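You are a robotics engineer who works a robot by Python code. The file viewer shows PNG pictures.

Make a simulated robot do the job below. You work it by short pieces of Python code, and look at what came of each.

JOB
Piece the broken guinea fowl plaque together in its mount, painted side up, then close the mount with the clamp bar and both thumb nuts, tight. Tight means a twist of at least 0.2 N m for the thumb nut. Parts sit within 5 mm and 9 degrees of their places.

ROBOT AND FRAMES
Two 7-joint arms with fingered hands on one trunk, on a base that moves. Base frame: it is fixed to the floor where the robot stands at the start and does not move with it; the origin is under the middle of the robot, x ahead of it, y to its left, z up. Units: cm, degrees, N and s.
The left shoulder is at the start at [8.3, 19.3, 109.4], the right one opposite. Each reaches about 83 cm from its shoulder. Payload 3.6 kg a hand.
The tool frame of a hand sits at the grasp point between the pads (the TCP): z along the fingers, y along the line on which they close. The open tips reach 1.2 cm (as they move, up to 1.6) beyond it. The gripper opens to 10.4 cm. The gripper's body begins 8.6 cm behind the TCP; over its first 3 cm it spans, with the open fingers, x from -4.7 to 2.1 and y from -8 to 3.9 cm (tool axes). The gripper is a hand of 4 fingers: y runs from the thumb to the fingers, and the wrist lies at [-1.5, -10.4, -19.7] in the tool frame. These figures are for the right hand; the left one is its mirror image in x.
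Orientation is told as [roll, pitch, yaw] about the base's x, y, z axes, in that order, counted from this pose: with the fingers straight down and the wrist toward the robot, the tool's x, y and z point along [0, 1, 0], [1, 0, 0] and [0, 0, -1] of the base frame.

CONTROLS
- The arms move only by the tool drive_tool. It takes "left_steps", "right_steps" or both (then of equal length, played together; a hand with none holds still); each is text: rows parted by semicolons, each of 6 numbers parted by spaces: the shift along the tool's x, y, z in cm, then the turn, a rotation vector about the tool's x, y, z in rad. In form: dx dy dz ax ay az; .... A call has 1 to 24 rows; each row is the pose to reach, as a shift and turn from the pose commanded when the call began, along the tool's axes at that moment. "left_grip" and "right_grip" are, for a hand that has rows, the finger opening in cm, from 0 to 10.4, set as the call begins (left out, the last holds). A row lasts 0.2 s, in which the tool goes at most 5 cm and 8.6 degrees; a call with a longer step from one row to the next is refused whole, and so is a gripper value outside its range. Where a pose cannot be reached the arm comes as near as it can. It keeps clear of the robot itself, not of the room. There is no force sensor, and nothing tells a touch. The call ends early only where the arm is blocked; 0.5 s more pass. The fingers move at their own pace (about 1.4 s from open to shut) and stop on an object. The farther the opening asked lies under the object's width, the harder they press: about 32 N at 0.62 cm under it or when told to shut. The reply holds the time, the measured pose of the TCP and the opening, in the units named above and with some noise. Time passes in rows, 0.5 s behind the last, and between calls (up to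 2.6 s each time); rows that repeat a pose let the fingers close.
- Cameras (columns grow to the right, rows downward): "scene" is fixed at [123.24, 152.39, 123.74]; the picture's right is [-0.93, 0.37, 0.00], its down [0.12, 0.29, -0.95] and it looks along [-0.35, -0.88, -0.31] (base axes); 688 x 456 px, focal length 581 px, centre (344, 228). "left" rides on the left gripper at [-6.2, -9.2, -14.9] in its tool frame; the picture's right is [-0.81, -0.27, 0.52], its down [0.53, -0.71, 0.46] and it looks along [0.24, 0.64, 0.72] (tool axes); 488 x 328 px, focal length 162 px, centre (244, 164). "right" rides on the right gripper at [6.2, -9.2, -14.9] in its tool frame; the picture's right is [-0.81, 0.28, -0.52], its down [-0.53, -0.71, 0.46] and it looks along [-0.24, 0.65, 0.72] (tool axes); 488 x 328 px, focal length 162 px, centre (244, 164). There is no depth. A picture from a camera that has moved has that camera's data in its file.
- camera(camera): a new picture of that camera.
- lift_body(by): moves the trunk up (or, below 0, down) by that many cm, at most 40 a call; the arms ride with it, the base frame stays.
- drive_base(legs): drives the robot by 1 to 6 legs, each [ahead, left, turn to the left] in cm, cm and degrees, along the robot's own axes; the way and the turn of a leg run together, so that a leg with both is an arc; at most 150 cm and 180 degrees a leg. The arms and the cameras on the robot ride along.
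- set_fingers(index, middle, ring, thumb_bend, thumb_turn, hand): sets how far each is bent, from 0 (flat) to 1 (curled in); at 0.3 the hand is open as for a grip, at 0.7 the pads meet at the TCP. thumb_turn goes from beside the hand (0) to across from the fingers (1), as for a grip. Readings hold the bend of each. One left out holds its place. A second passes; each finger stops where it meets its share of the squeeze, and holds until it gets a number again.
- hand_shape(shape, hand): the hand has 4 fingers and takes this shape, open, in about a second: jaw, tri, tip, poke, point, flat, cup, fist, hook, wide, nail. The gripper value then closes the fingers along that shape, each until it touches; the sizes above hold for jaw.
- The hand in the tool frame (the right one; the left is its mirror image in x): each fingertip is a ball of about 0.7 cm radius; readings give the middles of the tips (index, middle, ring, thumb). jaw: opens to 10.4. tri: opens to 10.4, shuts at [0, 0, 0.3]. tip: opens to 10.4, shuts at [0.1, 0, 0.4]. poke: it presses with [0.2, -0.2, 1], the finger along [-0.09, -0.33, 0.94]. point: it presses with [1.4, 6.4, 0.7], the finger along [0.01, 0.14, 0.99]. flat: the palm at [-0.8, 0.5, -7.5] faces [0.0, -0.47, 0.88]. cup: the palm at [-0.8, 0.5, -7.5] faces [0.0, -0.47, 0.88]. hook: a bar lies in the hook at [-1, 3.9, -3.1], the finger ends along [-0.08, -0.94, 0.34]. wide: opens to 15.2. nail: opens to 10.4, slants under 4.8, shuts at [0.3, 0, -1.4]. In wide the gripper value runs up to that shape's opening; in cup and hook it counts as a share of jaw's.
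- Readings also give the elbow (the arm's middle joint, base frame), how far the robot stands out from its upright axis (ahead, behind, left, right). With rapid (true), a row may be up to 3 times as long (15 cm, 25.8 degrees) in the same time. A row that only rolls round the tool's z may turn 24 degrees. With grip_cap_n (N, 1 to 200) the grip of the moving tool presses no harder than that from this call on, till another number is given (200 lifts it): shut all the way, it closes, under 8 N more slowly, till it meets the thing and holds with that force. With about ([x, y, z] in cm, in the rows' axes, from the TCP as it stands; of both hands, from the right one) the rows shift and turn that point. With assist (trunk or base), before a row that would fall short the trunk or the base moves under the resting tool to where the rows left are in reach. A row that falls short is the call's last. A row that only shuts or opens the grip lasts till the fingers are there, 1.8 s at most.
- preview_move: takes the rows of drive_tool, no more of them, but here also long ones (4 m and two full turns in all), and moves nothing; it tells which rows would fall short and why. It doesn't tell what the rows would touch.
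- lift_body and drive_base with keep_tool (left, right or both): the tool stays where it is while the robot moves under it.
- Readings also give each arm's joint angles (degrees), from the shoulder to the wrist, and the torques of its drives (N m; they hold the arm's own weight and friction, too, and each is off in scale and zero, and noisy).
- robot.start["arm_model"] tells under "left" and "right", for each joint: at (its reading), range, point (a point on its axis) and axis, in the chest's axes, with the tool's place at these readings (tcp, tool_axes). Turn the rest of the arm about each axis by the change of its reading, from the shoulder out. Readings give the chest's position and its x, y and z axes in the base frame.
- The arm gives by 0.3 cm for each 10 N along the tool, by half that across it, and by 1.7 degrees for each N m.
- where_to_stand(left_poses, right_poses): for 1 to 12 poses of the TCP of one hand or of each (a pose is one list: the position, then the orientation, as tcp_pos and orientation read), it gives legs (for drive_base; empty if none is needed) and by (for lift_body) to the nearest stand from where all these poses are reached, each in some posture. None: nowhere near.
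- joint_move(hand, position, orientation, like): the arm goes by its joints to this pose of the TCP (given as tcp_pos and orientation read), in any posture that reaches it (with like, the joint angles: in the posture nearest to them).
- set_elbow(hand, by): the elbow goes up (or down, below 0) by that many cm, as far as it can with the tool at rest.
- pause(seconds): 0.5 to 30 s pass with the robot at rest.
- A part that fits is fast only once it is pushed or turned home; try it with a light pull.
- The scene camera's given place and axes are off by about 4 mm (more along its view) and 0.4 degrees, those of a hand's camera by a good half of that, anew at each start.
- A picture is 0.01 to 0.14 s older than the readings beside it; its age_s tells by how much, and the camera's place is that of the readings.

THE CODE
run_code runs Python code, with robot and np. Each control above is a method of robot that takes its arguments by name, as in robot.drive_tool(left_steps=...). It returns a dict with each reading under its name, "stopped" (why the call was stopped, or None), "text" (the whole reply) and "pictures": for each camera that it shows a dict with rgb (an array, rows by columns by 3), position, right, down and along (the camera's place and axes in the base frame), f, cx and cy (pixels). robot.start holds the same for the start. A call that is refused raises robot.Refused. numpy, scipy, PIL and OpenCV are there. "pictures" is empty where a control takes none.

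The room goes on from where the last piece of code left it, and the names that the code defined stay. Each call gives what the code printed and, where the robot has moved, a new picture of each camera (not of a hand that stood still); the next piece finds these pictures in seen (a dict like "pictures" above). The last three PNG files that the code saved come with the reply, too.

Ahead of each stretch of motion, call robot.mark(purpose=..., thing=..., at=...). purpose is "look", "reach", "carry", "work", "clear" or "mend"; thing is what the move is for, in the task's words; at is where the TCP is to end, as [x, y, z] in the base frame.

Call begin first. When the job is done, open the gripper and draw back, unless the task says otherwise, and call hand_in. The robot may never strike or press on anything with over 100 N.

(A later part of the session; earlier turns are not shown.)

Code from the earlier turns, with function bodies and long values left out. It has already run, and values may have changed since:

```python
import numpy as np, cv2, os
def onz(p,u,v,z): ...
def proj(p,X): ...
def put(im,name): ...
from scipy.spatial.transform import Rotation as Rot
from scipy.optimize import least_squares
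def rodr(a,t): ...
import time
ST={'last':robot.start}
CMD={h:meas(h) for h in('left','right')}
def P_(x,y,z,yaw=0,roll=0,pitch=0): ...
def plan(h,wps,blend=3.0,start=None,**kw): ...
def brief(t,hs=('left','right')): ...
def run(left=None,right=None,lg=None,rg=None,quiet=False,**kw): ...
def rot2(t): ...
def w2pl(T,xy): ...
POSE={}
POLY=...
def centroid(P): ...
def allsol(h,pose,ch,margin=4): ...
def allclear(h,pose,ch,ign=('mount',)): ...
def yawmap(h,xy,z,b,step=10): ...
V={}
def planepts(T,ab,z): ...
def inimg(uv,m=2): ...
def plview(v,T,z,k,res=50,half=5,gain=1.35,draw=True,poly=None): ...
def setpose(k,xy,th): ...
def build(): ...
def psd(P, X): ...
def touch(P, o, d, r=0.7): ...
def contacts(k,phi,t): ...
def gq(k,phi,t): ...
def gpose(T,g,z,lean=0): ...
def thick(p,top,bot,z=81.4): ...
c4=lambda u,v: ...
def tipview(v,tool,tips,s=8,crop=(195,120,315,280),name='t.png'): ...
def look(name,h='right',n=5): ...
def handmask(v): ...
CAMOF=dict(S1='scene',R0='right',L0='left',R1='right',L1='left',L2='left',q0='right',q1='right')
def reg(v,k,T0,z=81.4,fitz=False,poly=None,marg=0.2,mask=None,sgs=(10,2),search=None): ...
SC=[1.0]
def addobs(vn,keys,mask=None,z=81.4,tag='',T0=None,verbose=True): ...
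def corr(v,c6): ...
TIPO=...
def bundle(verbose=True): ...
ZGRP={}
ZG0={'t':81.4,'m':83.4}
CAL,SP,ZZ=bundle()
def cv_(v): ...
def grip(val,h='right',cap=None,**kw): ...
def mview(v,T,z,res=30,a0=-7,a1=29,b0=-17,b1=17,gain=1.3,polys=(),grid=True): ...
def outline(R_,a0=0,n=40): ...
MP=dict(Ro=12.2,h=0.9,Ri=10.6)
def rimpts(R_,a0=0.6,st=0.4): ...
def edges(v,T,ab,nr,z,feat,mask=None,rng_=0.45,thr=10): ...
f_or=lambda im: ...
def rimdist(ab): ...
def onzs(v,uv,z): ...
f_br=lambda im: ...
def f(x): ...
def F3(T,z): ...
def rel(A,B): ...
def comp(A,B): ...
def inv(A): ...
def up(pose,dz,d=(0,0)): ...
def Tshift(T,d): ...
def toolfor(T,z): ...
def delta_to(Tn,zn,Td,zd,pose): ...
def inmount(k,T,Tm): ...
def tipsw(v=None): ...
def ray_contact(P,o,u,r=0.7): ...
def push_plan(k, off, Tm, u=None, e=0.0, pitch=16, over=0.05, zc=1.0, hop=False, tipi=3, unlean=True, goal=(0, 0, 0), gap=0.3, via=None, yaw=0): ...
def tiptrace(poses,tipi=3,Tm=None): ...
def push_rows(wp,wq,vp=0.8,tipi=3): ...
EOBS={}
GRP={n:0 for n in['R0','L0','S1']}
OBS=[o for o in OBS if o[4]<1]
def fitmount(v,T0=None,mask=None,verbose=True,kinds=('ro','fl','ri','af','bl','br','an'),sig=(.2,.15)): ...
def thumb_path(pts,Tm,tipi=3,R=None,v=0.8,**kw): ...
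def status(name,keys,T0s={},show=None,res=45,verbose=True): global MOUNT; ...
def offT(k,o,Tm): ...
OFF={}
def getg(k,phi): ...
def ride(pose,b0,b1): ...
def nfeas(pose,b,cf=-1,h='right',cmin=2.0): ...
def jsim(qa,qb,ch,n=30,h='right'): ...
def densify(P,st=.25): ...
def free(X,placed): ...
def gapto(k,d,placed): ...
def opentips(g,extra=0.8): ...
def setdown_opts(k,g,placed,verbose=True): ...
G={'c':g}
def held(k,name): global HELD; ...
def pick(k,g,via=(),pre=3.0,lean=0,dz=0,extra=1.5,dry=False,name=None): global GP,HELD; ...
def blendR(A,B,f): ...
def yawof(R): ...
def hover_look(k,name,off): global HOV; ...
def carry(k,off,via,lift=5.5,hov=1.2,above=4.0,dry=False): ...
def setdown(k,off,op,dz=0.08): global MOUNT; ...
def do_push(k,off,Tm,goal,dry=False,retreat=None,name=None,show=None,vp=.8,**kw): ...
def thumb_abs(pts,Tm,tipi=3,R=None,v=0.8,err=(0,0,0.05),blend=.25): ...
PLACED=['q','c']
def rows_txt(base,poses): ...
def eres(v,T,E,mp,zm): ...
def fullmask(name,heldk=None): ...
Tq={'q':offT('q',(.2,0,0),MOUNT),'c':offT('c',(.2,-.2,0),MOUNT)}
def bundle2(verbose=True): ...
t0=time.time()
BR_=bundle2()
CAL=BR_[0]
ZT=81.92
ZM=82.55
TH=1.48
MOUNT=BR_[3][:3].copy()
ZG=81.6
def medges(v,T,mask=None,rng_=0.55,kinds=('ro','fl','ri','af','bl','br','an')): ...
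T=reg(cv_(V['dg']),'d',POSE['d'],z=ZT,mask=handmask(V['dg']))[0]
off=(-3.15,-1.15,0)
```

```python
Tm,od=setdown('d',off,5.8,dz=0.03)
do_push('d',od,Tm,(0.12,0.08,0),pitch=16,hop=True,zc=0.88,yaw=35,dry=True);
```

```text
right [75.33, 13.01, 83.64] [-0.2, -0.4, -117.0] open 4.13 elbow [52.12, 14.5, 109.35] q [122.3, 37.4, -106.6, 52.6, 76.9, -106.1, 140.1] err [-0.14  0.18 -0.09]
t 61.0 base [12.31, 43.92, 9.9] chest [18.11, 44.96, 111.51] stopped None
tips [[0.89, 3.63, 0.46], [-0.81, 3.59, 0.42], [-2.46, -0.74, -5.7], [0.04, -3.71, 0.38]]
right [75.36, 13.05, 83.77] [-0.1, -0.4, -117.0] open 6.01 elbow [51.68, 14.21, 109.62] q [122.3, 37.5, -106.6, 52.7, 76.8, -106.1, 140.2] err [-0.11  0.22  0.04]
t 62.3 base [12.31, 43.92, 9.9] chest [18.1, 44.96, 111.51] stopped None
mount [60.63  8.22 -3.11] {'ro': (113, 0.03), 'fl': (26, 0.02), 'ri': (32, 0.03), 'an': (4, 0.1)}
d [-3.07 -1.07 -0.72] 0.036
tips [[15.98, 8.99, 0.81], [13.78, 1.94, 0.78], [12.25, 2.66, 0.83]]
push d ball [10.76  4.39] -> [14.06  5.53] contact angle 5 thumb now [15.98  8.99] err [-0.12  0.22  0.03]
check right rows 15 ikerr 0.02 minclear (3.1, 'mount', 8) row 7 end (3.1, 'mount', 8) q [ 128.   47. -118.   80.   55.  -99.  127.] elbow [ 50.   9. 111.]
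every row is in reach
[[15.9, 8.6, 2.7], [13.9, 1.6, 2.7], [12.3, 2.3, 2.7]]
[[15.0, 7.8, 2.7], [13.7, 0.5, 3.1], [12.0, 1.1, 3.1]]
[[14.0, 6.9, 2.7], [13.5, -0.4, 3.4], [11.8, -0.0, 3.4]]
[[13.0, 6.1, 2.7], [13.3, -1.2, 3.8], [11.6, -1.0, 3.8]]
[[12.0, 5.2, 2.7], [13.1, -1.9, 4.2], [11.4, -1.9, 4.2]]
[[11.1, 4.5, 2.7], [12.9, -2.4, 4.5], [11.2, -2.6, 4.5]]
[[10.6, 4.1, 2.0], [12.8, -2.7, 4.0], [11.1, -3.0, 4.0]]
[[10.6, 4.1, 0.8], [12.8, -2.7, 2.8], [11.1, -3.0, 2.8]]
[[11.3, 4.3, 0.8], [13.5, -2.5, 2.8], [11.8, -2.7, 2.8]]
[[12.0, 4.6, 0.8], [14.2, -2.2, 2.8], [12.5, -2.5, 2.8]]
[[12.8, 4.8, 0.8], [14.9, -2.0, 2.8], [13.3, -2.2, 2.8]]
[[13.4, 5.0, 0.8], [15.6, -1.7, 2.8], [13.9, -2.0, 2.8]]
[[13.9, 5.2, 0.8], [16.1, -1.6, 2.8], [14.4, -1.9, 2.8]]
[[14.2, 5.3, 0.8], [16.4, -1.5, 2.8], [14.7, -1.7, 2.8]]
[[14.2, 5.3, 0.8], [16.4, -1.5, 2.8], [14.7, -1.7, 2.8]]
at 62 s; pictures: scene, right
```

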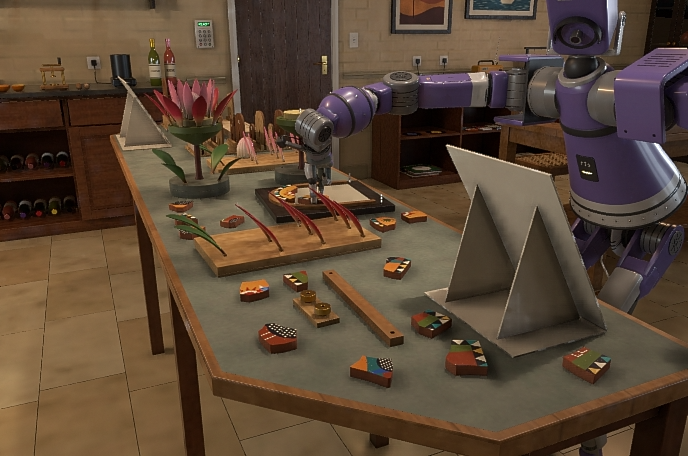

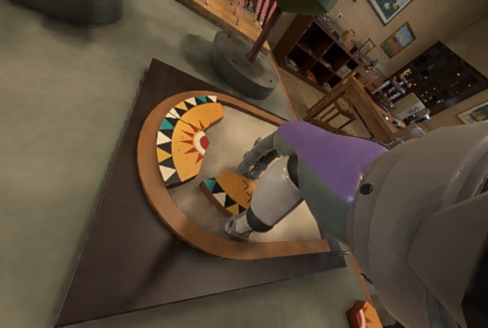

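```python
def push_rows(wp,wq,vp=0.8,tipi=3):
    tl=np.array(ST['last']['right_fingertips'][tipi]);a=lambda x:(x[0]+x[1]@tl,x[1]);b=lambda x:(x[0]-x[1]@tl,x[1])
    r1=[];cur=a(CMD['right'])
    if len(wp)==3:   # hop: straight up, across, straight down
        w=[a(x) for x in wp];r1+=[w[0]];r1+=plan('right',[w[1]],start=w[0],v=3.5,w=8,v0=2.5,v1=1.5);r1+=[(w[1][0]*.4+w[2][0]*.6,w[2][1]),w[2]]
    else: r1=plan('right',[a(x) for x in wp],blend=.3,start=cur,v=3.5,w=7.5,v1=.8)
    r2=plan('right',[a(x) for x in wq],blend=.3,start=a(wp[-1]),v=vp,v0=.6,v1=.25,acc=.3)
    return [b(x) for x in r1+r2]
Tm2=np.r_[(Tm[:2]+MOUNT[:2])/2,MOUNT[2]]
Tm,o=do_push('d',od,Tm2,(0.12,0.1,0),pitch=16,hop=True,zc=0.88,yaw=30,gap=.45,over=.12,show=(10,27,-11,13))
```

```text
push d ball [10.77  4.37] -> [14.09  5.54] contact angle 5 thumb now [16.02  8.95] err [-0.12  0.22  0.03]
check right rows 16 ikerr 0.01 minclear (3.1, 'mount', 8) row 7 end (3.1, 'mount', 8) q [ 128.   45. -117.   76.   58. -102.  129.] elbow [ 50.  10. 111.]
every row is in reach
right [75.12, 9.35, 84.73] [-0.2, -15.9, -87.1] open 5.92 elbow [50.28, 10.81, 111.15] q [126.7, 45.1, -116.7, 75.9, 57.7, -101.7, 129.2] err [-0.09 -0.01 -0.06]
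t 66.0 base [12.31, 43.92, 9.9] chest [18.02, 44.95, 111.8] stopped None
mount [60.67  8.41 -3.29] {'ro': (80, 0.05), 'ri': (29, -0.09), 'af': (51, -0.03), 'an': (22, -0.02)}
q [ 0.17  0.17 -0.03] 0.019
c [0.2  0.14 0.45] 0.054
d [0.11 0.22 0.22] 0.043
thumb [13.96  5.26] 0.857355245609682
at 66 s; pictures: scene, right, o1.png
```

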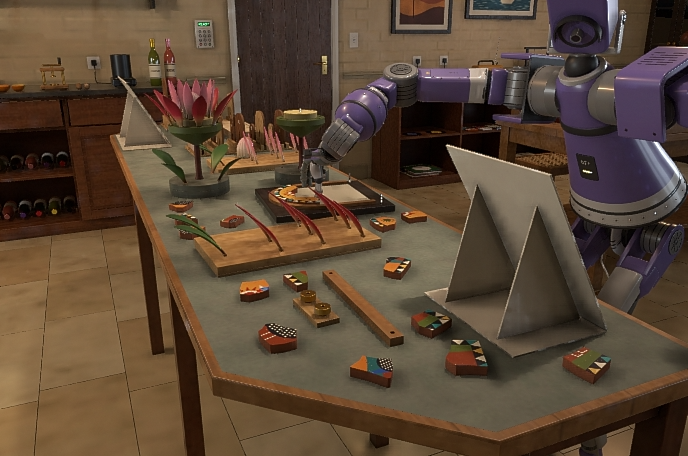

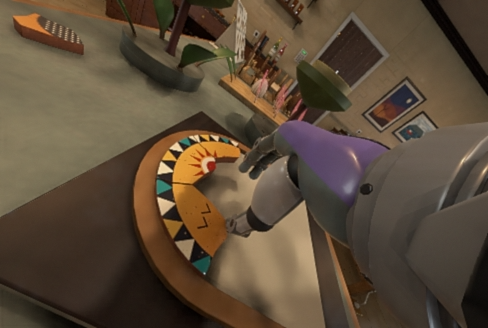

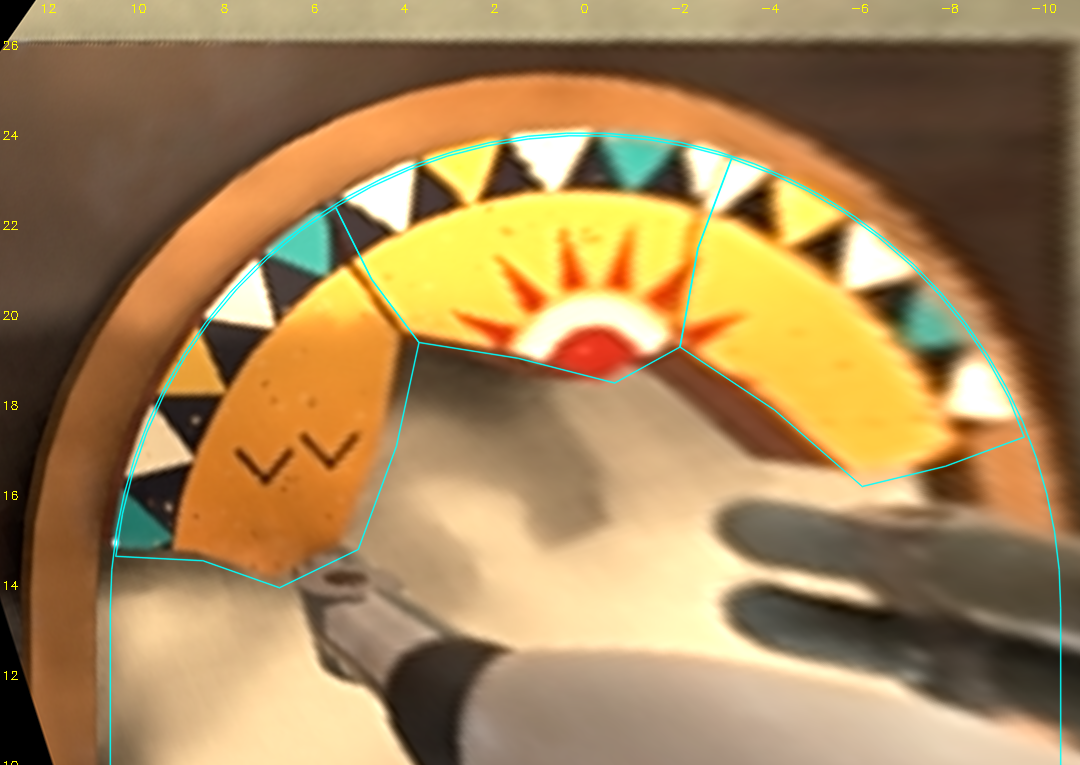

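```python
PLACED=['q','c','d'];OFF['q']=np.array([.16,.04,-.1]);OFF['c']=np.array([.15,-.01,.1]);OFF['d']=np.array([.1,.09,.2])
print(inmount('a',reg(cv_(V['dh']),'a',POSE['a'],z=ZT,mask=handmask(V['dh']))[0],POSE['a']))
for phi in(-12,78,-96,162):
    g=getg('a',phi);print(phi,g['t'],g['ang'],g['tips'].round(1).tolist());setdown_opts('a',g,PLACED)
    b=ST['last']['robot x, y, heading'];print('   feas',nfeas(gpose(POSE['a'],g,ZG),b),nfeas(gpose(Tshift(MOUNT,[-2.5,-1]),g,83.6),b))
```

```text
[-0.17 -0.02  0.09]
-12 2.220446049250313e-16 [-2.  3. -2.] [[13.0, 2.8], [19.9, 2.2], [19.5, 0.5]]
a -12 open 6.2 (dir,s,gap@1,contact angle,thumb room,centre a) [(-10.0, 3.6, 0.04, -4.0, 2.3, 12.8), (-5.0, 2.4, 0.13, -9.0, 2.6, 14.0), (0.0, 2.5, 0.21, -14.0, 2.9, 13.9), (5.0, 2.5, 0.3, -19.0, 3.2, 13.9), (10.0, 2.6, 0.38, -5.0, 3.5, 13.8), (15.0, 2.7, 0.46, 14.0, 3.7, 13.8), (20.0, 2.9, 0.53, 9.0, 3.9, 13.6), (25.0, 3.0, 0.61, 4.0, 4.1, 13.7), (30.0, 3.2, 0.67, -1.0, 4.3, 13.6), (35.0, 3.5, 0.65, -6.0, 4.4, 13.5), (40.0, 4.0, 0.58, -11.0, 4.2, 13.3), (45.0, 4.3, 0.51, -16.0, 4.1, 13.3), (50.0, 4.4, 0.43, -2.0, 3.9, 13.5)]
   feas 0 19
78 -0.8999999999999999 [ 3. -8. -0.] [[16.6, -1.0], [17.0, 5.0], [18.7, 4.6]]
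a 78 open 5.4 (dir,s,gap@1,contact angle,thumb room,centre a) [(-10.0, 5.9, 0.04, -4.0, 2.3, 10.6), (-5.0, 5.6, 0.13, -9.0, 2.6, 10.8), (0.0, 5.3, 0.21, -14.0, 2.9, 11.1), (5.0, 5.1, 0.3, -19.0, 3.2, 11.3), (10.0, 5.0, 0.38, -5.0, 3.5, 11.4), (15.0, 4.6, 0.46, 14.0, 3.7, 11.9), (20.0, 4.1, 0.53, 9.0, 3.9, 12.5), (25.0, 3.7, 0.61, 4.0, 4.1, 13.0), (30.0, 3.4, 0.67, -1.0, 4.3, 13.4), (35.0, 3.2, 0.65, -6.0, 4.4, 13.7), (40.0, 3.0, 0.58, -11.0, 4.2, 14.1), (45.0, 2.9, 0.51, -16.0, 4.1, 14.3), (50.0, 2.8, 0.43, -2.0, 3.9, 14.6), (55.0, 2.7, 0.35, 21.0, 3.6, 14.8), (60.0, 2.6, 0.27, 31.0, 3.2, 15.1), (65.0, 2.5, 0.18, 26.0, 2.9, 15.3), (70.0, 2.7, 0.1, 21.0, 2.6, 15.4)]
   feas 8 35
-96 1.2000000000000004 [-6. -3. -3.] [[17.9, 4.8], [18.1, -1.3], [16.4, -1.0]]
a -96 open 5.4 (dir,s,gap@1,contact angle,thumb room,centre a) [(-10.0, 5.0, 0.04, -4.0, 2.3, 11.4), (-5.0, 4.7, 0.13, -9.0, 2.6, 11.7), (0.0, 4.5, 0.21, -14.0, 2.9, 11.9), (5.0, 4.3, 0.3, -19.0, 3.2, 12.1), (10.0, 4.2, 0.38, -5.0, 3.5, 12.2), (15.0, 4.1, 0.46, 14.0, 3.7, 12.4), (20.0, 3.9, 0.53, 9.0, 3.9, 12.7), (25.0, 3.5, 0.61, 4.0, 4.1, 13.2), (30.0, 3.3, 0.67, -1.0, 4.3, 13.5), (35.0, 3.1, 0.65, -6.0, 4.4, 13.8), (40.0, 2.9, 0.58, -11.0, 4.2, 14.1), (45.0, 2.8, 0.51, -16.0, 4.1, 14.4), (50.0, 2.7, 0.43, -2.0, 3.9, 14.6), (55.0, 2.6, 0.35, 21.0, 3.6, 14.9), (60.0, 5.6, 0.27, 31.0, 3.2, 13.6), (65.0, 6.4, 0.18, 26.0, 2.9, 13.7)]
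   feas 0 17
162 2.220446049250313e-16 [  4.   4. -11.] [[19.6, 1.0], [12.9, 2.2], [13.4, 3.9]]
a 162 open 6.2 (dir,s,gap@1,contact angle,thumb room,centre a) [(-10.0, 3.6, 0.04, -4.0, 2.3, 12.8), (-5.0, 2.4, 0.13, -9.0, 2.6, 14.0), (0.0, 2.5, 0.21, -14.0, 2.9, 13.9), (5.0, 2.6, 0.3, -19.0, 3.2, 13.8), (10.0, 2.6, 0.38, -5.0, 3.5, 13.8), (15.0, 2.8, 0.46, 14.0, 3.7, 13.7), (20.0, 2.9, 0.53, 9.0, 3.9, 13.6), (25.0, 3.1, 0.61, 4.0, 4.1, 13.6), (30.0, 3.2, 0.67, -1.0, 4.3, 13.6), (35.0, 3.3, 0.65, -6.0, 4.4, 13.7), (40.0, 3.3, 0.58, -11.0, 4.2, 13.8), (45.0, 3.4, 0.51, -16.0, 4.1, 14.0), (50.0, 3.5, 0.43, -2.0, 3.9, 14.1)]
   feas 9 0
at 66 s; pictures: none, as the robot has not moved
```

```python
for phi in(78,82,86):
    for t_ in(-.7,-.4,0):
        g=gq('a',phi,t_);print(phi,t_,round(g['cost']),g['ang'],round(g['w'],2))
g=gq('a',80,-0.6);G['a']=g
e=CMD['right']
via=[up(e,1.0,(-.7,-.3)),P_(71,11,90,-60,0,-8),P_(62,22,90,20),P_(57,29,87.5,75)]
pick('a',g,via=via,dry=True);
```

```text
78 -0.7 24 [ 3. -8. -0.] 4.57
78 -0.4 23 [13. -8. -0.] 4.64
78 0 21 [13. -8. -0.] 4.76
82 -0.7 15 [ -1. -12.  -4.] 4.6
82 -0.4 20 [ -1. -12.  -4.] 4.63
82 0 19 [  9. -12.  -4.] 4.75
86 -0.7 18 [ -5. -16.  -8.] 4.65
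86 -0.4 17 [ -5. -16.  -8.] 4.69
86 0 26 [  5. -16.  -8.] 4.77
check right rows 27 ikerr 0.01 minclear (2.5, 'mount', 8) row 26 end (2.5, 'mount', 8) q [ 133.   71. -121.  115.  118.  -45.  -60.] elbow [ 40.   0. 112.]
every row is in reach open 6.2
at 66 s; pictures: scene
```

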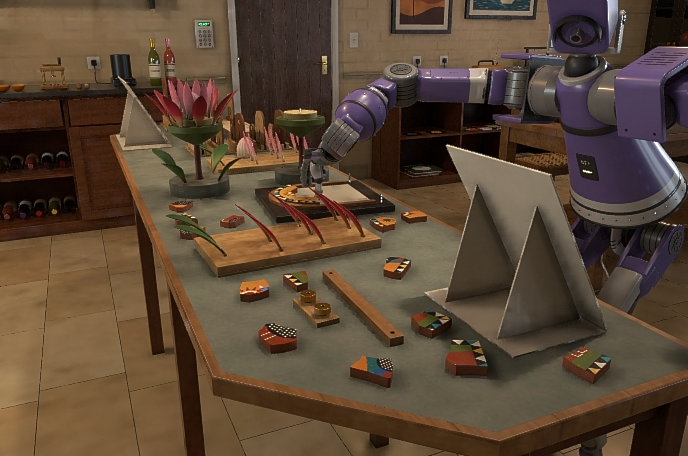

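```python
g=gq('a',82,-0.6);G['a']=g
T=pick('a',g,via=via)
off=tuple(np.r_[np.array([.13,.05])-3.3*(rot2(33)@[1,0]),0]);print(off)
carry('a',off,[(63,20,89.5,85)],lift=6,dry=True);
```

```text
check right rows 27 ikerr 0.01 minclear (2.5, 'mount', 8) row 26 end (2.5, 'mount', 8) q [ 132.   70. -120.  114.  119.  -46.  -62.] elbow [ 41.   0. 112.]
every row is in reach open 6.3
right [56.18, 30.53, 81.74] [-0.1, 0.0, 96.4] open 6.54 elbow [39.94, -0.04, 110.19] q [122.9, 71.5, -109.5, 113.6, 115.8, -49.1, -60.3] err [-0.09  0.08  0.14]
t 72.5 base [12.31, 43.92, 9.9] chest [17.93, 45.04, 111.9] stopped None
tips [[0.78, 2.6, 0.39], [-0.79, 2.35, 0.43], [-2.51, -0.61, -6.04], [0.01, -3.02, 0.27]]
in hand [55.6  30.03 13.72 81.92] 0.123 moved [-0.08 -0.36] -0.8 opening 3.83 tips z [1.02 0.9  0.86]
right [56.19, 30.57, 81.73] [0.0, 0.0, 96.4] open 3.83 elbow [39.94, -0.04, 110.19] q [122.9, 71.4, -109.5, 113.6, 115.8, -49.1, -60.2] err [-0.08  0.12  0.13]
t 74.4 base [12.31, 43.92, 9.9] chest [17.94, 45.05, 111.9] stopped None
(np.float64(-2.6376128742198994), np.float64(-1.7473088155495893), np.float64(0.0))
check right rows 11 ikerr 0.02 minclear (3.8, 'mount', 7) row 10 end (3.8, 'mount', 7) q [ 119.   53. -102.   31.  139.  -84.  -98.] elbow [ 47.   7. 109.]
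every row is in reach set-down [75.    8.22 83.84] 97 -> 80
at 74 s; pictures: scene, right, t.png
```

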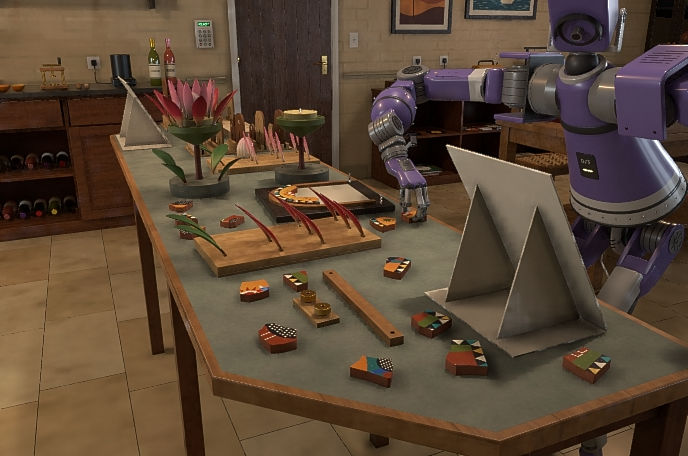

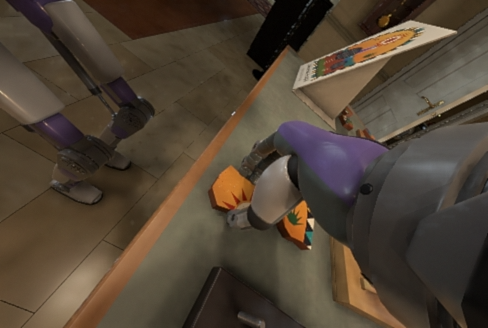

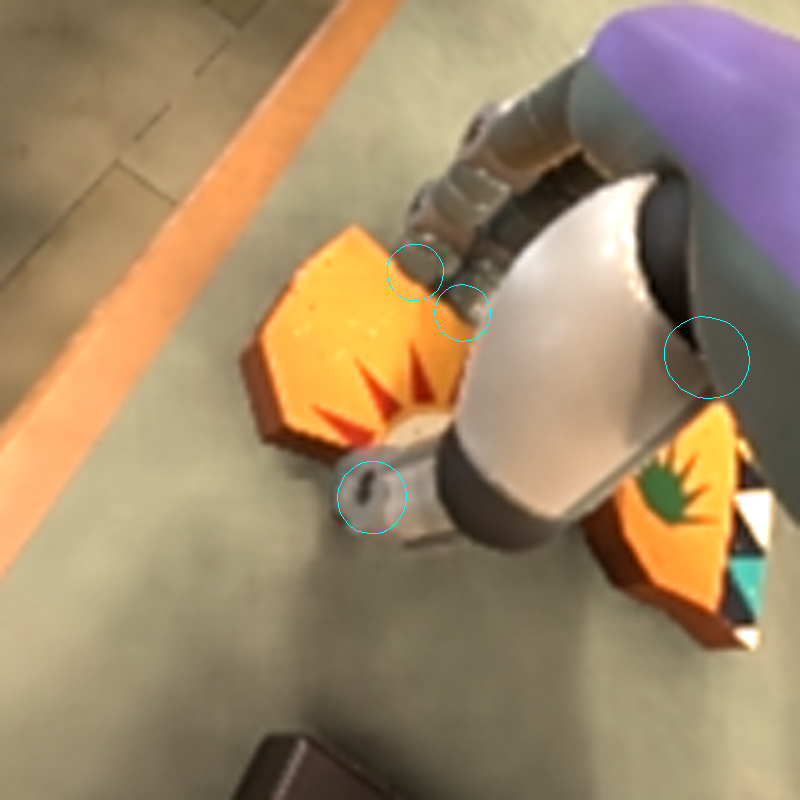

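```python
off=(-2.72,-2.05,0)
def fingerroom(k,off,op,Tm=None):
    Tm=MOUNT if Tm is None else Tm;sd=toolfor(offT(k,off,Tm),ZM+TH);hw=op/2+.75
    tl=np.array([[0,-hw-.08,.35],[.9,hw,.4],[-.85,hw,.4]]);X=w2pl(Tm,(sd[0]+tl@sd[1].T)[:,:2]);print('finger room',(free(X-[.12,0],PLACED)-.7).round(2),X.round(1).tolist(),'shard gap',round(gapto(k,np.array(off[:2])-[.12,0],PLACED),2))
fingerroom('a',off,5.3)
carry('a',off,[(63,20,89.5,85)],lift=6)
```

```text
finger room [3.13 0.88 0.39] [[13.9, -3.1], [13.9, 3.9], [15.6, 3.6]] shard gap 2.28
check right rows 11 ikerr 0.02 minclear (3.8, 'mount', 7) row 10 end (3.8, 'mount', 7) q [ 118.   53. -102.   30.  139.  -85.  -98.] elbow [ 47.   7. 109.]
every row is in reach set-down [74.9   7.92 83.84] 97 -> 80
right [74.93, 8.02, 84.98] [0.0, 0.0, 79.8] open 3.78 elbow [47.25, 6.72, 108.66] q [116.7, 53.3, -98.2, 30.3, 136.4, -84.8, -98.2] err [ 0.03  0.1  -0.06]
t 77.1 base [12.31, 43.92, 9.9] chest [17.93, 44.95, 112.15] stopped None
mount [60.64  8.17 -3.61] {'ro': (75, -0.05), 'fl': (31, -0.0), 'af': (5, -0.06), 'an': (34, -0.07), 'bl': (40, -0.02)}
hover: pred [-2.79 -1.67  0.73] seen [-2.8  -1.8   0.48] 0.065 height 1.14 opening 3.78 want (-2.72, -2.05, 0)
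    q [ 0.02  0.09 -0.69] 0.03 was [ 0.16  0.04 -0.1 ]
    c [0.04 0.05 0.54] 0.03 was [ 0.15 -0.01  0.1 ]
at 77 s; pictures: scene, right
```

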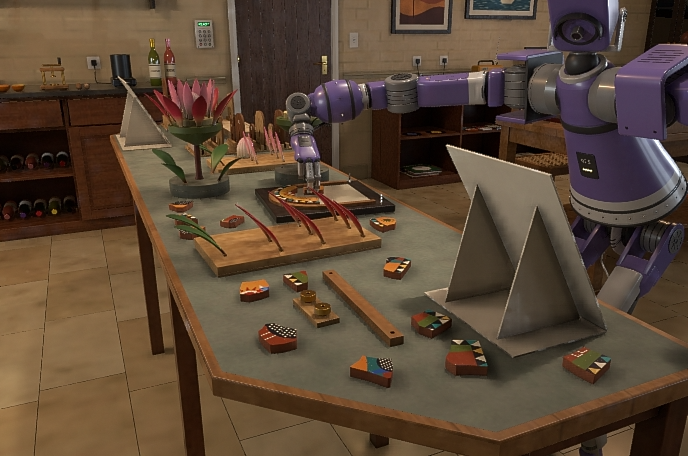

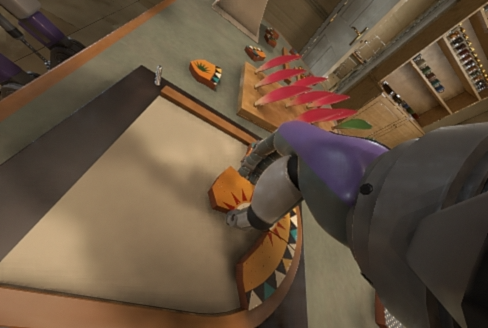

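```python
M0=MOUNT.copy()
Tm,oa=setdown('a',off,5.2,dz=0.03);MOUNT=M0
do_push('a',oa,Tm,(0.1,0.1,0),pitch=18,hop=True,zc=0.88,yaw=-35,gap=.45,dry=True);
```

```text
right [74.86, 7.66, 83.84] [0.1, 0.0, 79.3] open 3.78 elbow [47.97, 7.02, 107.96] q [114.9, 52.2, -97.5, 27.7, 136.7, -84.7, -99.6] err [-0.11 -0.01 -0.09]
t 77.9 base [12.31, 43.92, 9.9] chest [17.92, 44.94, 112.15] stopped None
tips [[0.92, 3.27, 0.42], [-0.88, 3.27, 0.5], [-2.46, -0.68, -5.65], [0.01, -3.35, 0.35]]
right [74.87, 7.67, 83.88] [0.0, 0.0, 79.2] open 5.22 elbow [47.97, 7.02, 107.96] q [115.0, 52.3, -97.5, 27.7, 136.7, -84.7, -99.5] err [-0.1   0.   -0.05]
t 79.4 base [12.31, 43.92, 9.9] chest [17.92, 44.94, 112.15] stopped None
mount [60.72  8.48 -3.11] {'ro': (75, 0.02), 'fl': (31, -0.01), 'af': (7, 0.08), 'an': (34, 0.05), 'bl': (41, 0.03)}
a [-2.7  -2.38  1.09] 0.041
tips [[13.72, -3.36, 0.98], [13.7, 3.32, 0.91], [15.49, 3.08, 0.83]]
push a ball [10.93 -2.76] -> [13.76 -0.17] contact angle -11 thumb now [13.72 -3.36] err [-0.09  0.   -0.05]
check right rows 17 ikerr 0.02 minclear (2.1, 'A', 4) row 8 end (2.9, 'mount', 8) q [110.  75. -95.  67. 149. -41. -75.] elbow [ 39.  -1. 109.]
every row is in reach
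[[13.8, -3.4, 2.9], [13.8, 3.3, 2.9], [15.6, 3.1, 2.8]]
[[13.3, -3.3, 2.9], [14.0, 3.3, 3.2], [15.7, 2.9, 3.1]]
[[12.7, -3.2, 2.9], [14.1, 3.2, 3.6], [15.8, 2.6, 3.5]]
[[12.1, -3.2, 2.9], [14.2, 3.0, 4.0], [15.8, 2.2, 3.9]]
[[11.5, -3.1, 2.9], [14.3, 2.8, 4.4], [15.8, 1.8, 4.3]]
[[11.0, -3.1, 2.9], [14.3, 2.4, 4.7], [15.7, 1.3, 4.6]]
[[10.7, -3.1, 2.9], [14.3, 2.2, 4.9], [15.7, 1.0, 4.8]]
[[10.7, -3.1, 1.7], [14.3, 2.2, 3.7], [15.7, 1.0, 3.6]]
[[10.7, -3.1, 0.9], [14.3, 2.2, 2.9], [15.7, 1.0, 2.8]]
[[11.2, -2.6, 0.9], [14.8, 2.6, 2.9], [16.2, 1.4, 2.8]]
[[11.7, -2.1, 0.9], [15.4, 3.1, 2.9], [16.7, 1.9, 2.8]]
[[12.3, -1.6, 0.9], [15.9, 3.6, 2.9], [17.2, 2.4, 2.8]]
[[12.8, -1.1, 0.9], [16.5, 4.1, 2.9], [17.8, 2.9, 2.8]]
[[13.3, -0.7, 0.9], [16.9, 4.6, 2.9], [18.2, 3.4, 2.8]]
[[13.6, -0.4, 0.9], [17.3, 4.9, 2.9], [18.6, 3.7, 2.8]]
[[13.9, -0.2, 0.9], [17.5, 5.1, 2.9], [18.8, 3.9, 2.8]]
[[13.9, -0.2, 0.9], [17.5, 5.1, 2.9], [18.8, 3.9, 2.8]]
at 79 s; pictures: scene, right
```

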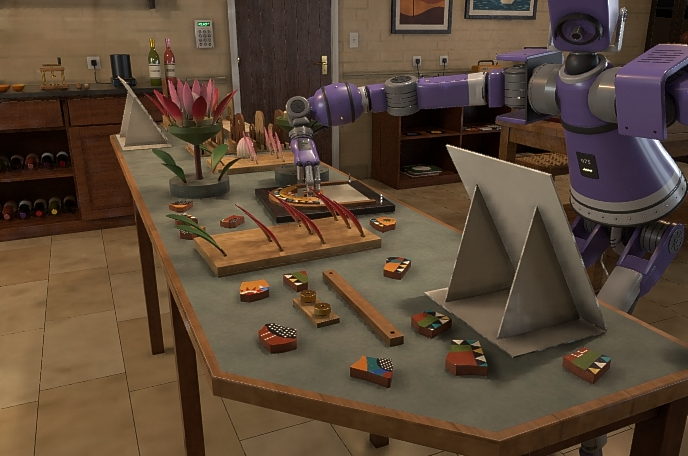

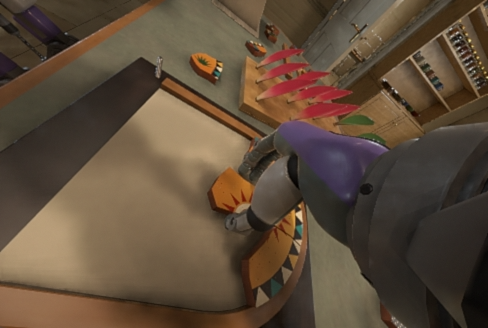

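```python
MOUNT=np.array([60.6,8.37,-3.2])
Tm,o=do_push('a',oa,MOUNT,(0.1,0.1,0),pitch=17,hop=True,zc=0.88,yaw=-55,gap=.45,over=.15,show=(10,27,-11,13))
```

```text
push a ball [10.93 -2.76] -> [13.8  -0.13] contact angle -11 thumb now [13.83 -3.22] err [-0.09  0.   -0.05]
check right rows 19 ikerr 0.01 minclear (3.0, 'mount', 8) row 10 end (3.0, 'mount', 8) q [ 117.   80. -104.   82.  120.  -20.  -34.] elbow [ 36.  -2. 110.]
every row is in reach
right [77.25, 8.67, 84.83] [-0.1, -17.1, 24.0] open 5.27 elbow [36.27, -2.31, 109.85] q [115.5, 79.6, -102.9, 82.2, 120.3, -19.7, -34.3] err [-0.05 -0.05  0.04]
t 83.3 base [12.31, 43.92, 9.9] chest [17.79, 45.14, 112.39] stopped None
mount [60.59  8.37 -3.25] {'ro': (85, -0.02), 'fl': (32, -0.0), 'af': (23, 0.01), 'bl': (44, 0.02), 'br': (19, 0.01)}
q [ 0.16  0.04 -0.1 ] 9
c [-0.03 -0.07 -0.03] 0.025
d [-0.06  0.05  0.57] 0.029
a [-0.13  0.07  3.02] 0.083
thumb [13.71 -0.28] 0.9773897821035575
at 83 s; pictures: scene, right, o1.png
```

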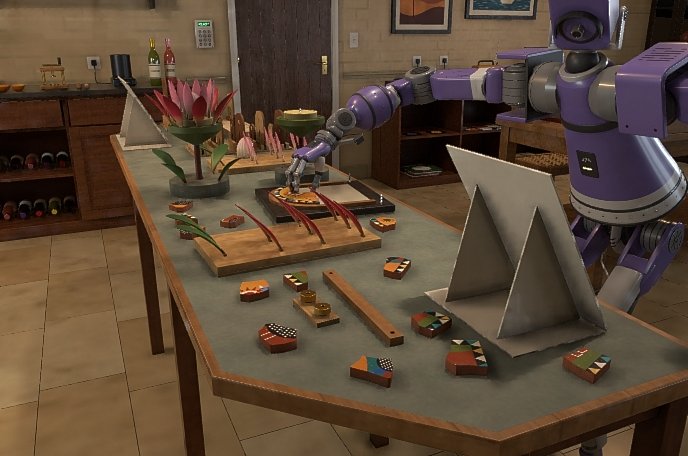

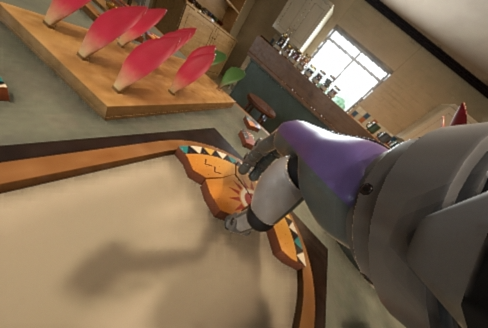

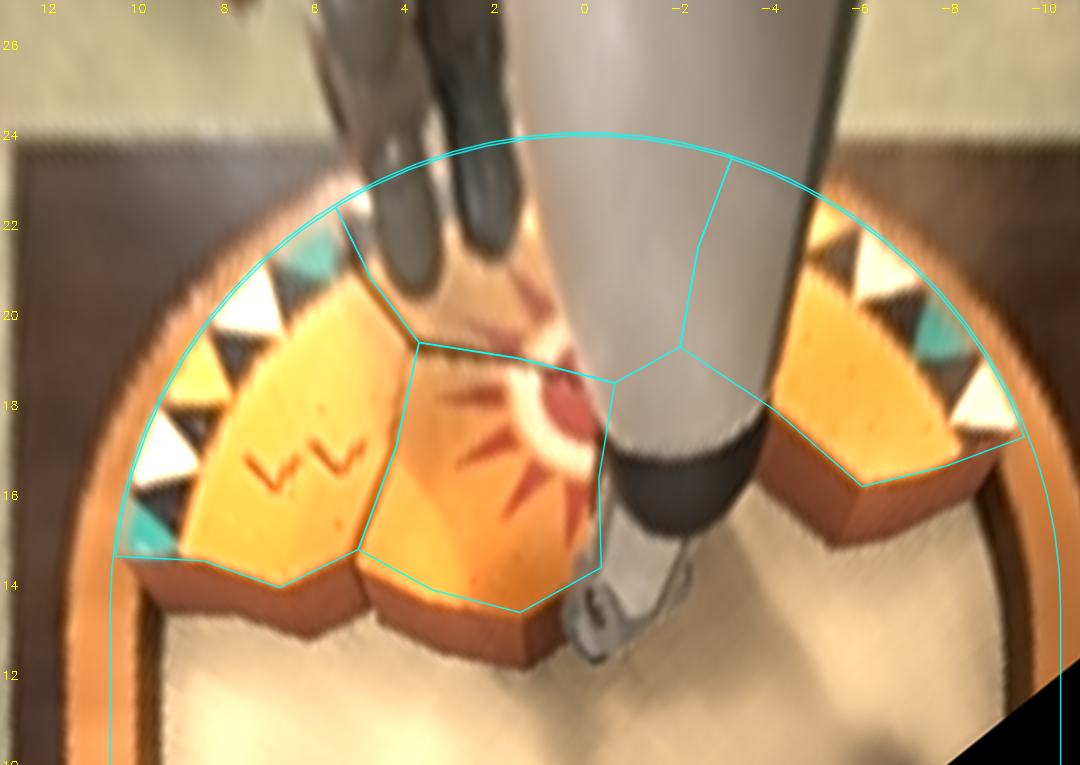

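```python
PLACED=['q','c','d','a'];OFF['q']=np.array([.12,.04,-.1]);OFF['c']=np.array([.1,-.03,.1]);OFF['d']=np.array([.07,.08,.3]);OFF['a']=np.array([0,.1,3.])
for phi in(0,-6,-12):
    for t_ in(-.3,0,.3,.6):
        g=gq('e',phi,t_);print(phi,t_,round(g['cost']),g['ang'],round(g['w'],2),g['tips'].round(1).tolist())
g=gq('e',-3,0.3);G['e']=g;setdown_opts('e',g,PLACED)
e=CMD['right']
via=[up(e,1.0,(-.6,-.5)),P_(72,10,90,26,0,-8),P_(66,28,96,32),P_(69,50,96,40),P_(73.5,57.5,89,43)]
pick('e',g,via=via,dry=True);
```

```text
0 -0.3 25 [  2.  -3. -19.] 7.44 [[6.2, 8.0], [15.3, 8.9], [14.8, 7.2]]
0 0 24 [ -4.  -3. -19.] 7.5 [[6.2, 8.3], [15.3, 9.2], [14.9, 7.5]]
0 0.3 22 [ -4.  -3. -19.] 7.54 [[6.2, 8.6], [15.3, 9.5], [15.0, 7.8]]
0 0.6 23 [ -4.  -3. -19.] 7.59 [[6.2, 8.9], [15.3, 9.8], [15.1, 8.1]]
-6 -0.3 36 [  2.   1. -13.] 7.38 [[6.2, 8.5], [15.2, 8.4], [14.7, 6.7]]
-6 0 15 [  2.   3. -13.] 7.42 [[6.2, 8.8], [15.3, 8.7], [14.8, 7.0]]
-6 0.3 16 [  2.   3. -13.] 7.46 [[6.3, 9.1], [15.3, 9.0], [14.9, 7.3]]
-6 0.6 18 [  2.   3. -13.] 7.5 [[6.3, 9.4], [15.3, 9.3], [15.0, 7.6]]
-12 -0.3 154 [  8.  -7. -34.] 7.3 [[6.3, 8.9], [15.1, 8.0], [14.4, 6.3]]
-12 0 45 [ 8. -7. -8.] 7.42 [[6.3, 9.2], [15.2, 8.3], [14.6, 6.6]]
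-12 0.3 20 [ 8.  9. -7.] 7.48 [[6.3, 9.5], [15.3, 8.6], [14.7, 6.8]]
-12 0.6 18 [ 8.  9. -7.] 7.52 [[6.3, 9.8], [15.3, 8.9], [14.8, 7.1]]
e -3 open 8.5 (dir,s,gap@1,contact angle,thumb room,centre a) [(5.0, 2.9, 0.14, -3.0, 1.9, 7.6), (10.0, 3.0, 0.22, -8.0, 2.3, 7.5), (15.0, 3.0, 0.31, -13.0, 2.6, 7.6), (20.0, 3.1, 0.39, -18.0, 3.0, 7.6), (25.0, 3.0, 0.47, -23.0, 3.5, 7.8), (30.0, 3.2, 0.55, -28.0, 3.9, 7.7), (35.0, 3.6, 0.58, 0.0, 4.4, 7.5), (40.0, 4.0, 0.51, 32.0, 4.6, 7.4), (45.0, 4.1, 0.43, 27.0, 4.8, 7.6), (50.0, 4.3, 0.35, 22.0, 4.9, 7.7), (55.0, 5.4, 0.27, 17.0, 5.0, 7.4), (60.0, 6.9, 0.18, 37.0, 4.9, 7.0)]
check right rows 18 ikerr 0.02 minclear (3.9, 'table', 7) row 17 end (3.9, 'table', 7) q [ 118.   16. -103.   72.   71.  -43.   33.] elbow [ 54.  26. 108.]
every row is in reach open 9.2
at 83 s; pictures: scene
```

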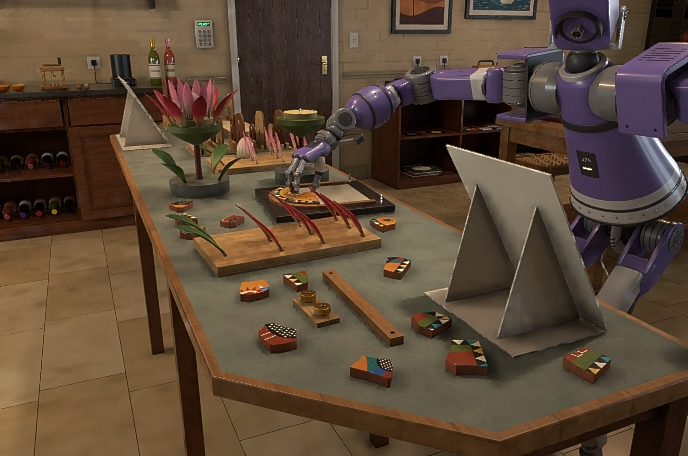

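```python
g=gq('e',-4,0.35);G['e']=g;print(g['ang'],g['tips'])
via=[up(e,1.0,(-.6,-.5)),P_(72,10,89.5,26,0,-8),P_(65,28,92,32),P_(67,48,92,40),P_(73,57,88,43)]
T=pick('e',g,via=via)
off=tuple(np.r_[np.array([.05,.1])-3.1*(rot2(12)@[1,0]),0]);print(off);fingerroom('e',off,8.1)
carry('e',off,[(66,50,90,35),(63.5,32,90,15)],lift=5,dry=True);
```

```text
[  0.   1. -15.] [[ 6.25  8.99]
 [15.29  9.26]
 [14.94  7.5 ]]
check right rows 18 ikerr 0.02 minclear (3.9, 'table', 7) row 17 end (3.9, 'table', 7) q [ 117.   16. -102.   72.   70.  -43.   35.] elbow [ 54.  26. 108.]
every row is in reach open 9.2
right [74.41, 58.7, 81.62] [-0.1, -0.1, 43.2] open 9.39 elbow [54.16, 26.15, 108.17] q [116.9, 15.5, -101.1, 71.9, 68.5, -43.9, 34.5] err [-0.03 -0.01  0.02]
t 87.4 base [12.31, 43.92, 9.9] chest [17.91, 44.96, 112.35] stopped None
tips [[0.95, 4.27, 0.42], [-0.9, 4.04, 0.37], [-2.49, -0.69, -5.72], [0.03, -4.39, 0.31]]
in hand [74.38 58.09 47.33 81.92] 0.03 moved [-0.17 -0.25] 0.5 opening 7.18 tips z [0.85 0.74 0.79]
right [74.4, 58.68, 81.6] [0.0, 0.0, 43.0] open 7.18 elbow [54.16, 26.15, 108.17] q [116.8, 15.5, -101.2, 71.9, 68.5, -43.9, 34.5] err [-0.04 -0.03  0.  ]
t 89.1 base [12.31, 43.92, 9.9] chest [17.91, 44.95, 112.35] stopped None
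(np.float64(-2.982257562274798), np.float64(-0.544526241535054), np.float64(0.0))
finger room [1.3  1.13 0.71] [[3.1, 8.6], [12.8, 8.7], [12.7, 7.0]] shard gap 0.59
check right rows 15 ikerr 0.01 minclear (3.7, 'mount', 7) row 14 end (3.7, 'mount', 7) q [ 127.   79. -108.  114.   51.  -58.   66.] elbow [ 37.  -2. 111.]
every row is in reach set-down [69.   16.1  83.71] 43 -> -8
at 89 s; pictures: scene, right, t.png
```

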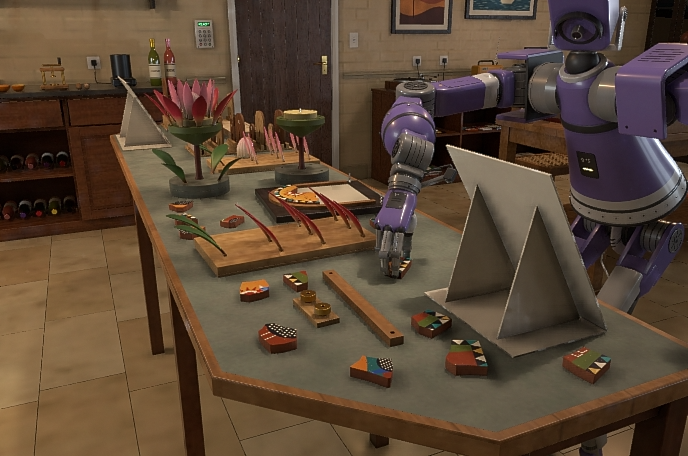

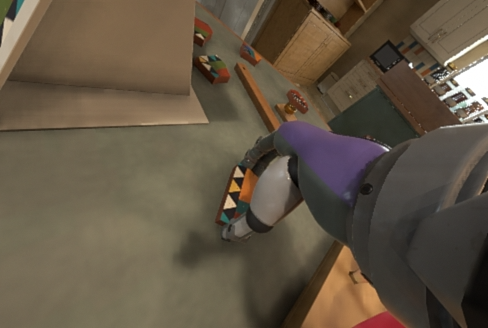

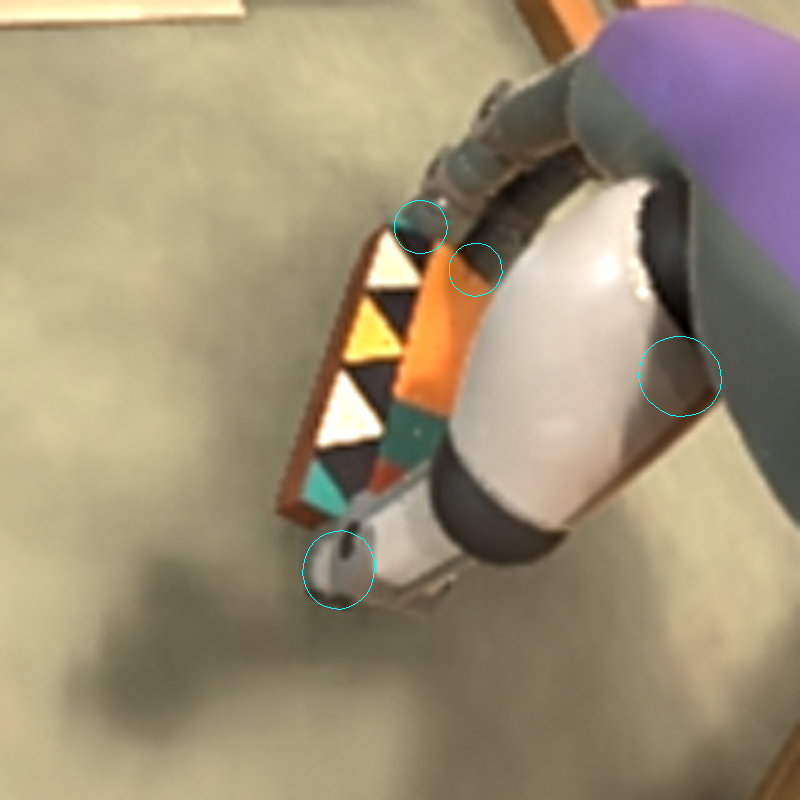

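```python
off=(-2.8,-0.45,0);fingerroom('e',off,8.1)
carry('e',off,[(66,50,90,35),(63.5,32,90,15)],lift=5)
```

```text
finger room [1.2  0.99 0.54] [[3.3, 8.6], [13.0, 8.8], [12.9, 7.1]] shard gap 0.5
check right rows 15 ikerr 0.01 minclear (3.7, 'mount', 7) row 14 end (3.7, 'mount', 7) q [ 126.   79. -108.  114.   51.  -58.   66.] elbow [ 37.  -2. 111.]
every row is in reach set-down [69.18 16.18 83.71] 43 -> -8
right [69.24, 16.16, 84.89] [0.1, -0.2, -7.5] open 6.89 elbow [36.63, -1.77, 111.05] q [115.5, 78.7, -97.9, 113.2, 49.2, -58.3, 66.0] err [ 0.06 -0.02 -0.02]
t 92.6 base [12.31, 43.92, 9.9] chest [17.77, 44.89, 113.22] stopped None
mount [60.66  8.53 -3.31] {'ro': (50, 0.01), 'fl': (23, 0.03), 'ri': (22, 0.07), 'af': (13, 0.03)}
hover: pred [-2.8  -0.62  0.14] seen [-2.95 -0.54 -0.2 ] 0.036 height 1.18 opening 6.89 want (-2.8, -0.45, 0)
    d [0.01 0.26 2.29] 0.18 was [0.07 0.08 0.3 ]
at 93 s; pictures: scene, right
```

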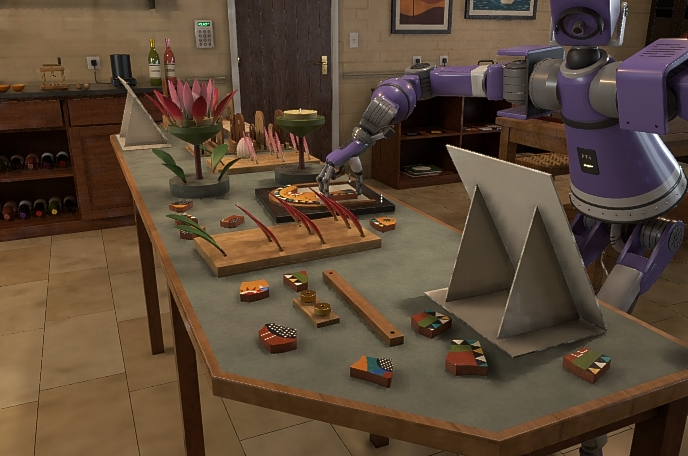

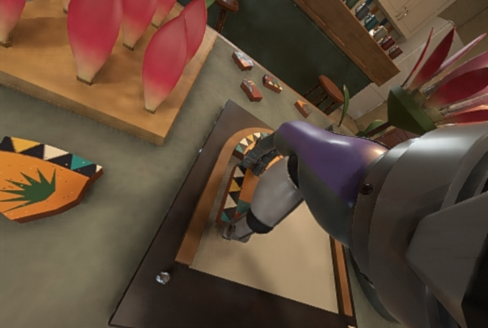

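```python
def setdown(k,off,op,dz=0.03):
    T,zc,Tm=HOV
    tg=delta_to(T,zc,offT(k,off,Tm),ZM+TH+dz,CMD['right'])
    run(right=plan('right',[tg],v=.8,v1=.45),quiet=True);brief(None,['right']);grip(op,quiet=True)
    Tm,o=status(k+'s',k,{k:off});print('tips',np.c_[w2pl(Tm,tipsw()[:,:2]),tipsw()[:,2]-ZM][[3,0,1]].round(2).tolist());return Tm,o[k][0]
Tm,oe=setdown('e',off,8.0)
assert np.abs(oe-off).max()<2.5 and np.abs(oe-off)[:2].max()<.4
Tm,o=do_push('e',oe,MOUNT,(0.05,0.15,0),pitch=12,zc=0.88,gap=.3,over=.2,show=(3,22,-6,14))
```

```text
right [69.28, 16.24, 83.66] [0.1, -0.2, -7.6] open 6.89 elbow [36.7, -1.56, 110.16] q [114.0, 77.8, -98.3, 112.2, 47.7, -57.0, 67.2] err [-0.06 -0.02 -0.1 ]
t 93.4 base [12.31, 43.92, 9.9] chest [17.76, 44.89, 113.22] stopped None
tips [[0.9, 4.61, 0.41], [-0.72, 4.71, 0.38], [-2.5, -0.67, -5.72], [0.0, -4.75, 0.31]]
mount [60.55  8.35 -3.42] {'ro': (35, -0.02), 'fl': (22, -0.0), 'ri': (16, 0.02), 'af': (13, 0.02)}
e [-2.81 -0.39  0.01] 0.036
tips [[3.5, 8.73, 0.82], [12.9, 8.95, 0.76], [12.88, 7.32, 0.79]]
push e ball [3.42 7.13] -> [6.48 7.72] contact angle -8 thumb now [3.48 8.7 ] err [-0.06 -0.01 -0.08]
check right rows 11 ikerr 0.01 minclear (3.2, 'mount', 7) row 0 end (3.5, 'mount', 8) q [112.  79. -99. 113.  31. -51.  77.] elbow [ 36.  -2. 110.]
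every row is in reach
right [72.06, 15.11, 84.72] [0.0, -12.0, -7.5] open 7.92 elbow [36.1, -1.83, 110.42] q [109.9, 79.3, -96.9, 113.0, 30.9, -51.7, 76.8] err [-0.04 -0.03 -0.08]
t 97.3 base [12.31, 43.92, 9.9] chest [17.76, 44.89, 113.22] stopped None
mount [60.47  8.57 -3.54] {'ro': (50, -0.04), 'fl': (28, -0.07), 'ri': (29, -0.07), 'af': (5, 0.04)}
q [ 0.12  0.04 -0.1 ] 9
c [ 0.1  -0.03  0.1 ] 9
d [-0.    0.19  1.48] 0.043
a [0.  0.1 3. ] 9
e [-0.    0.02  1.31] 0.112
thumb [6.59 7.56] 0.8791937123881581
at 97 s; pictures: scene, right, o1.png
```

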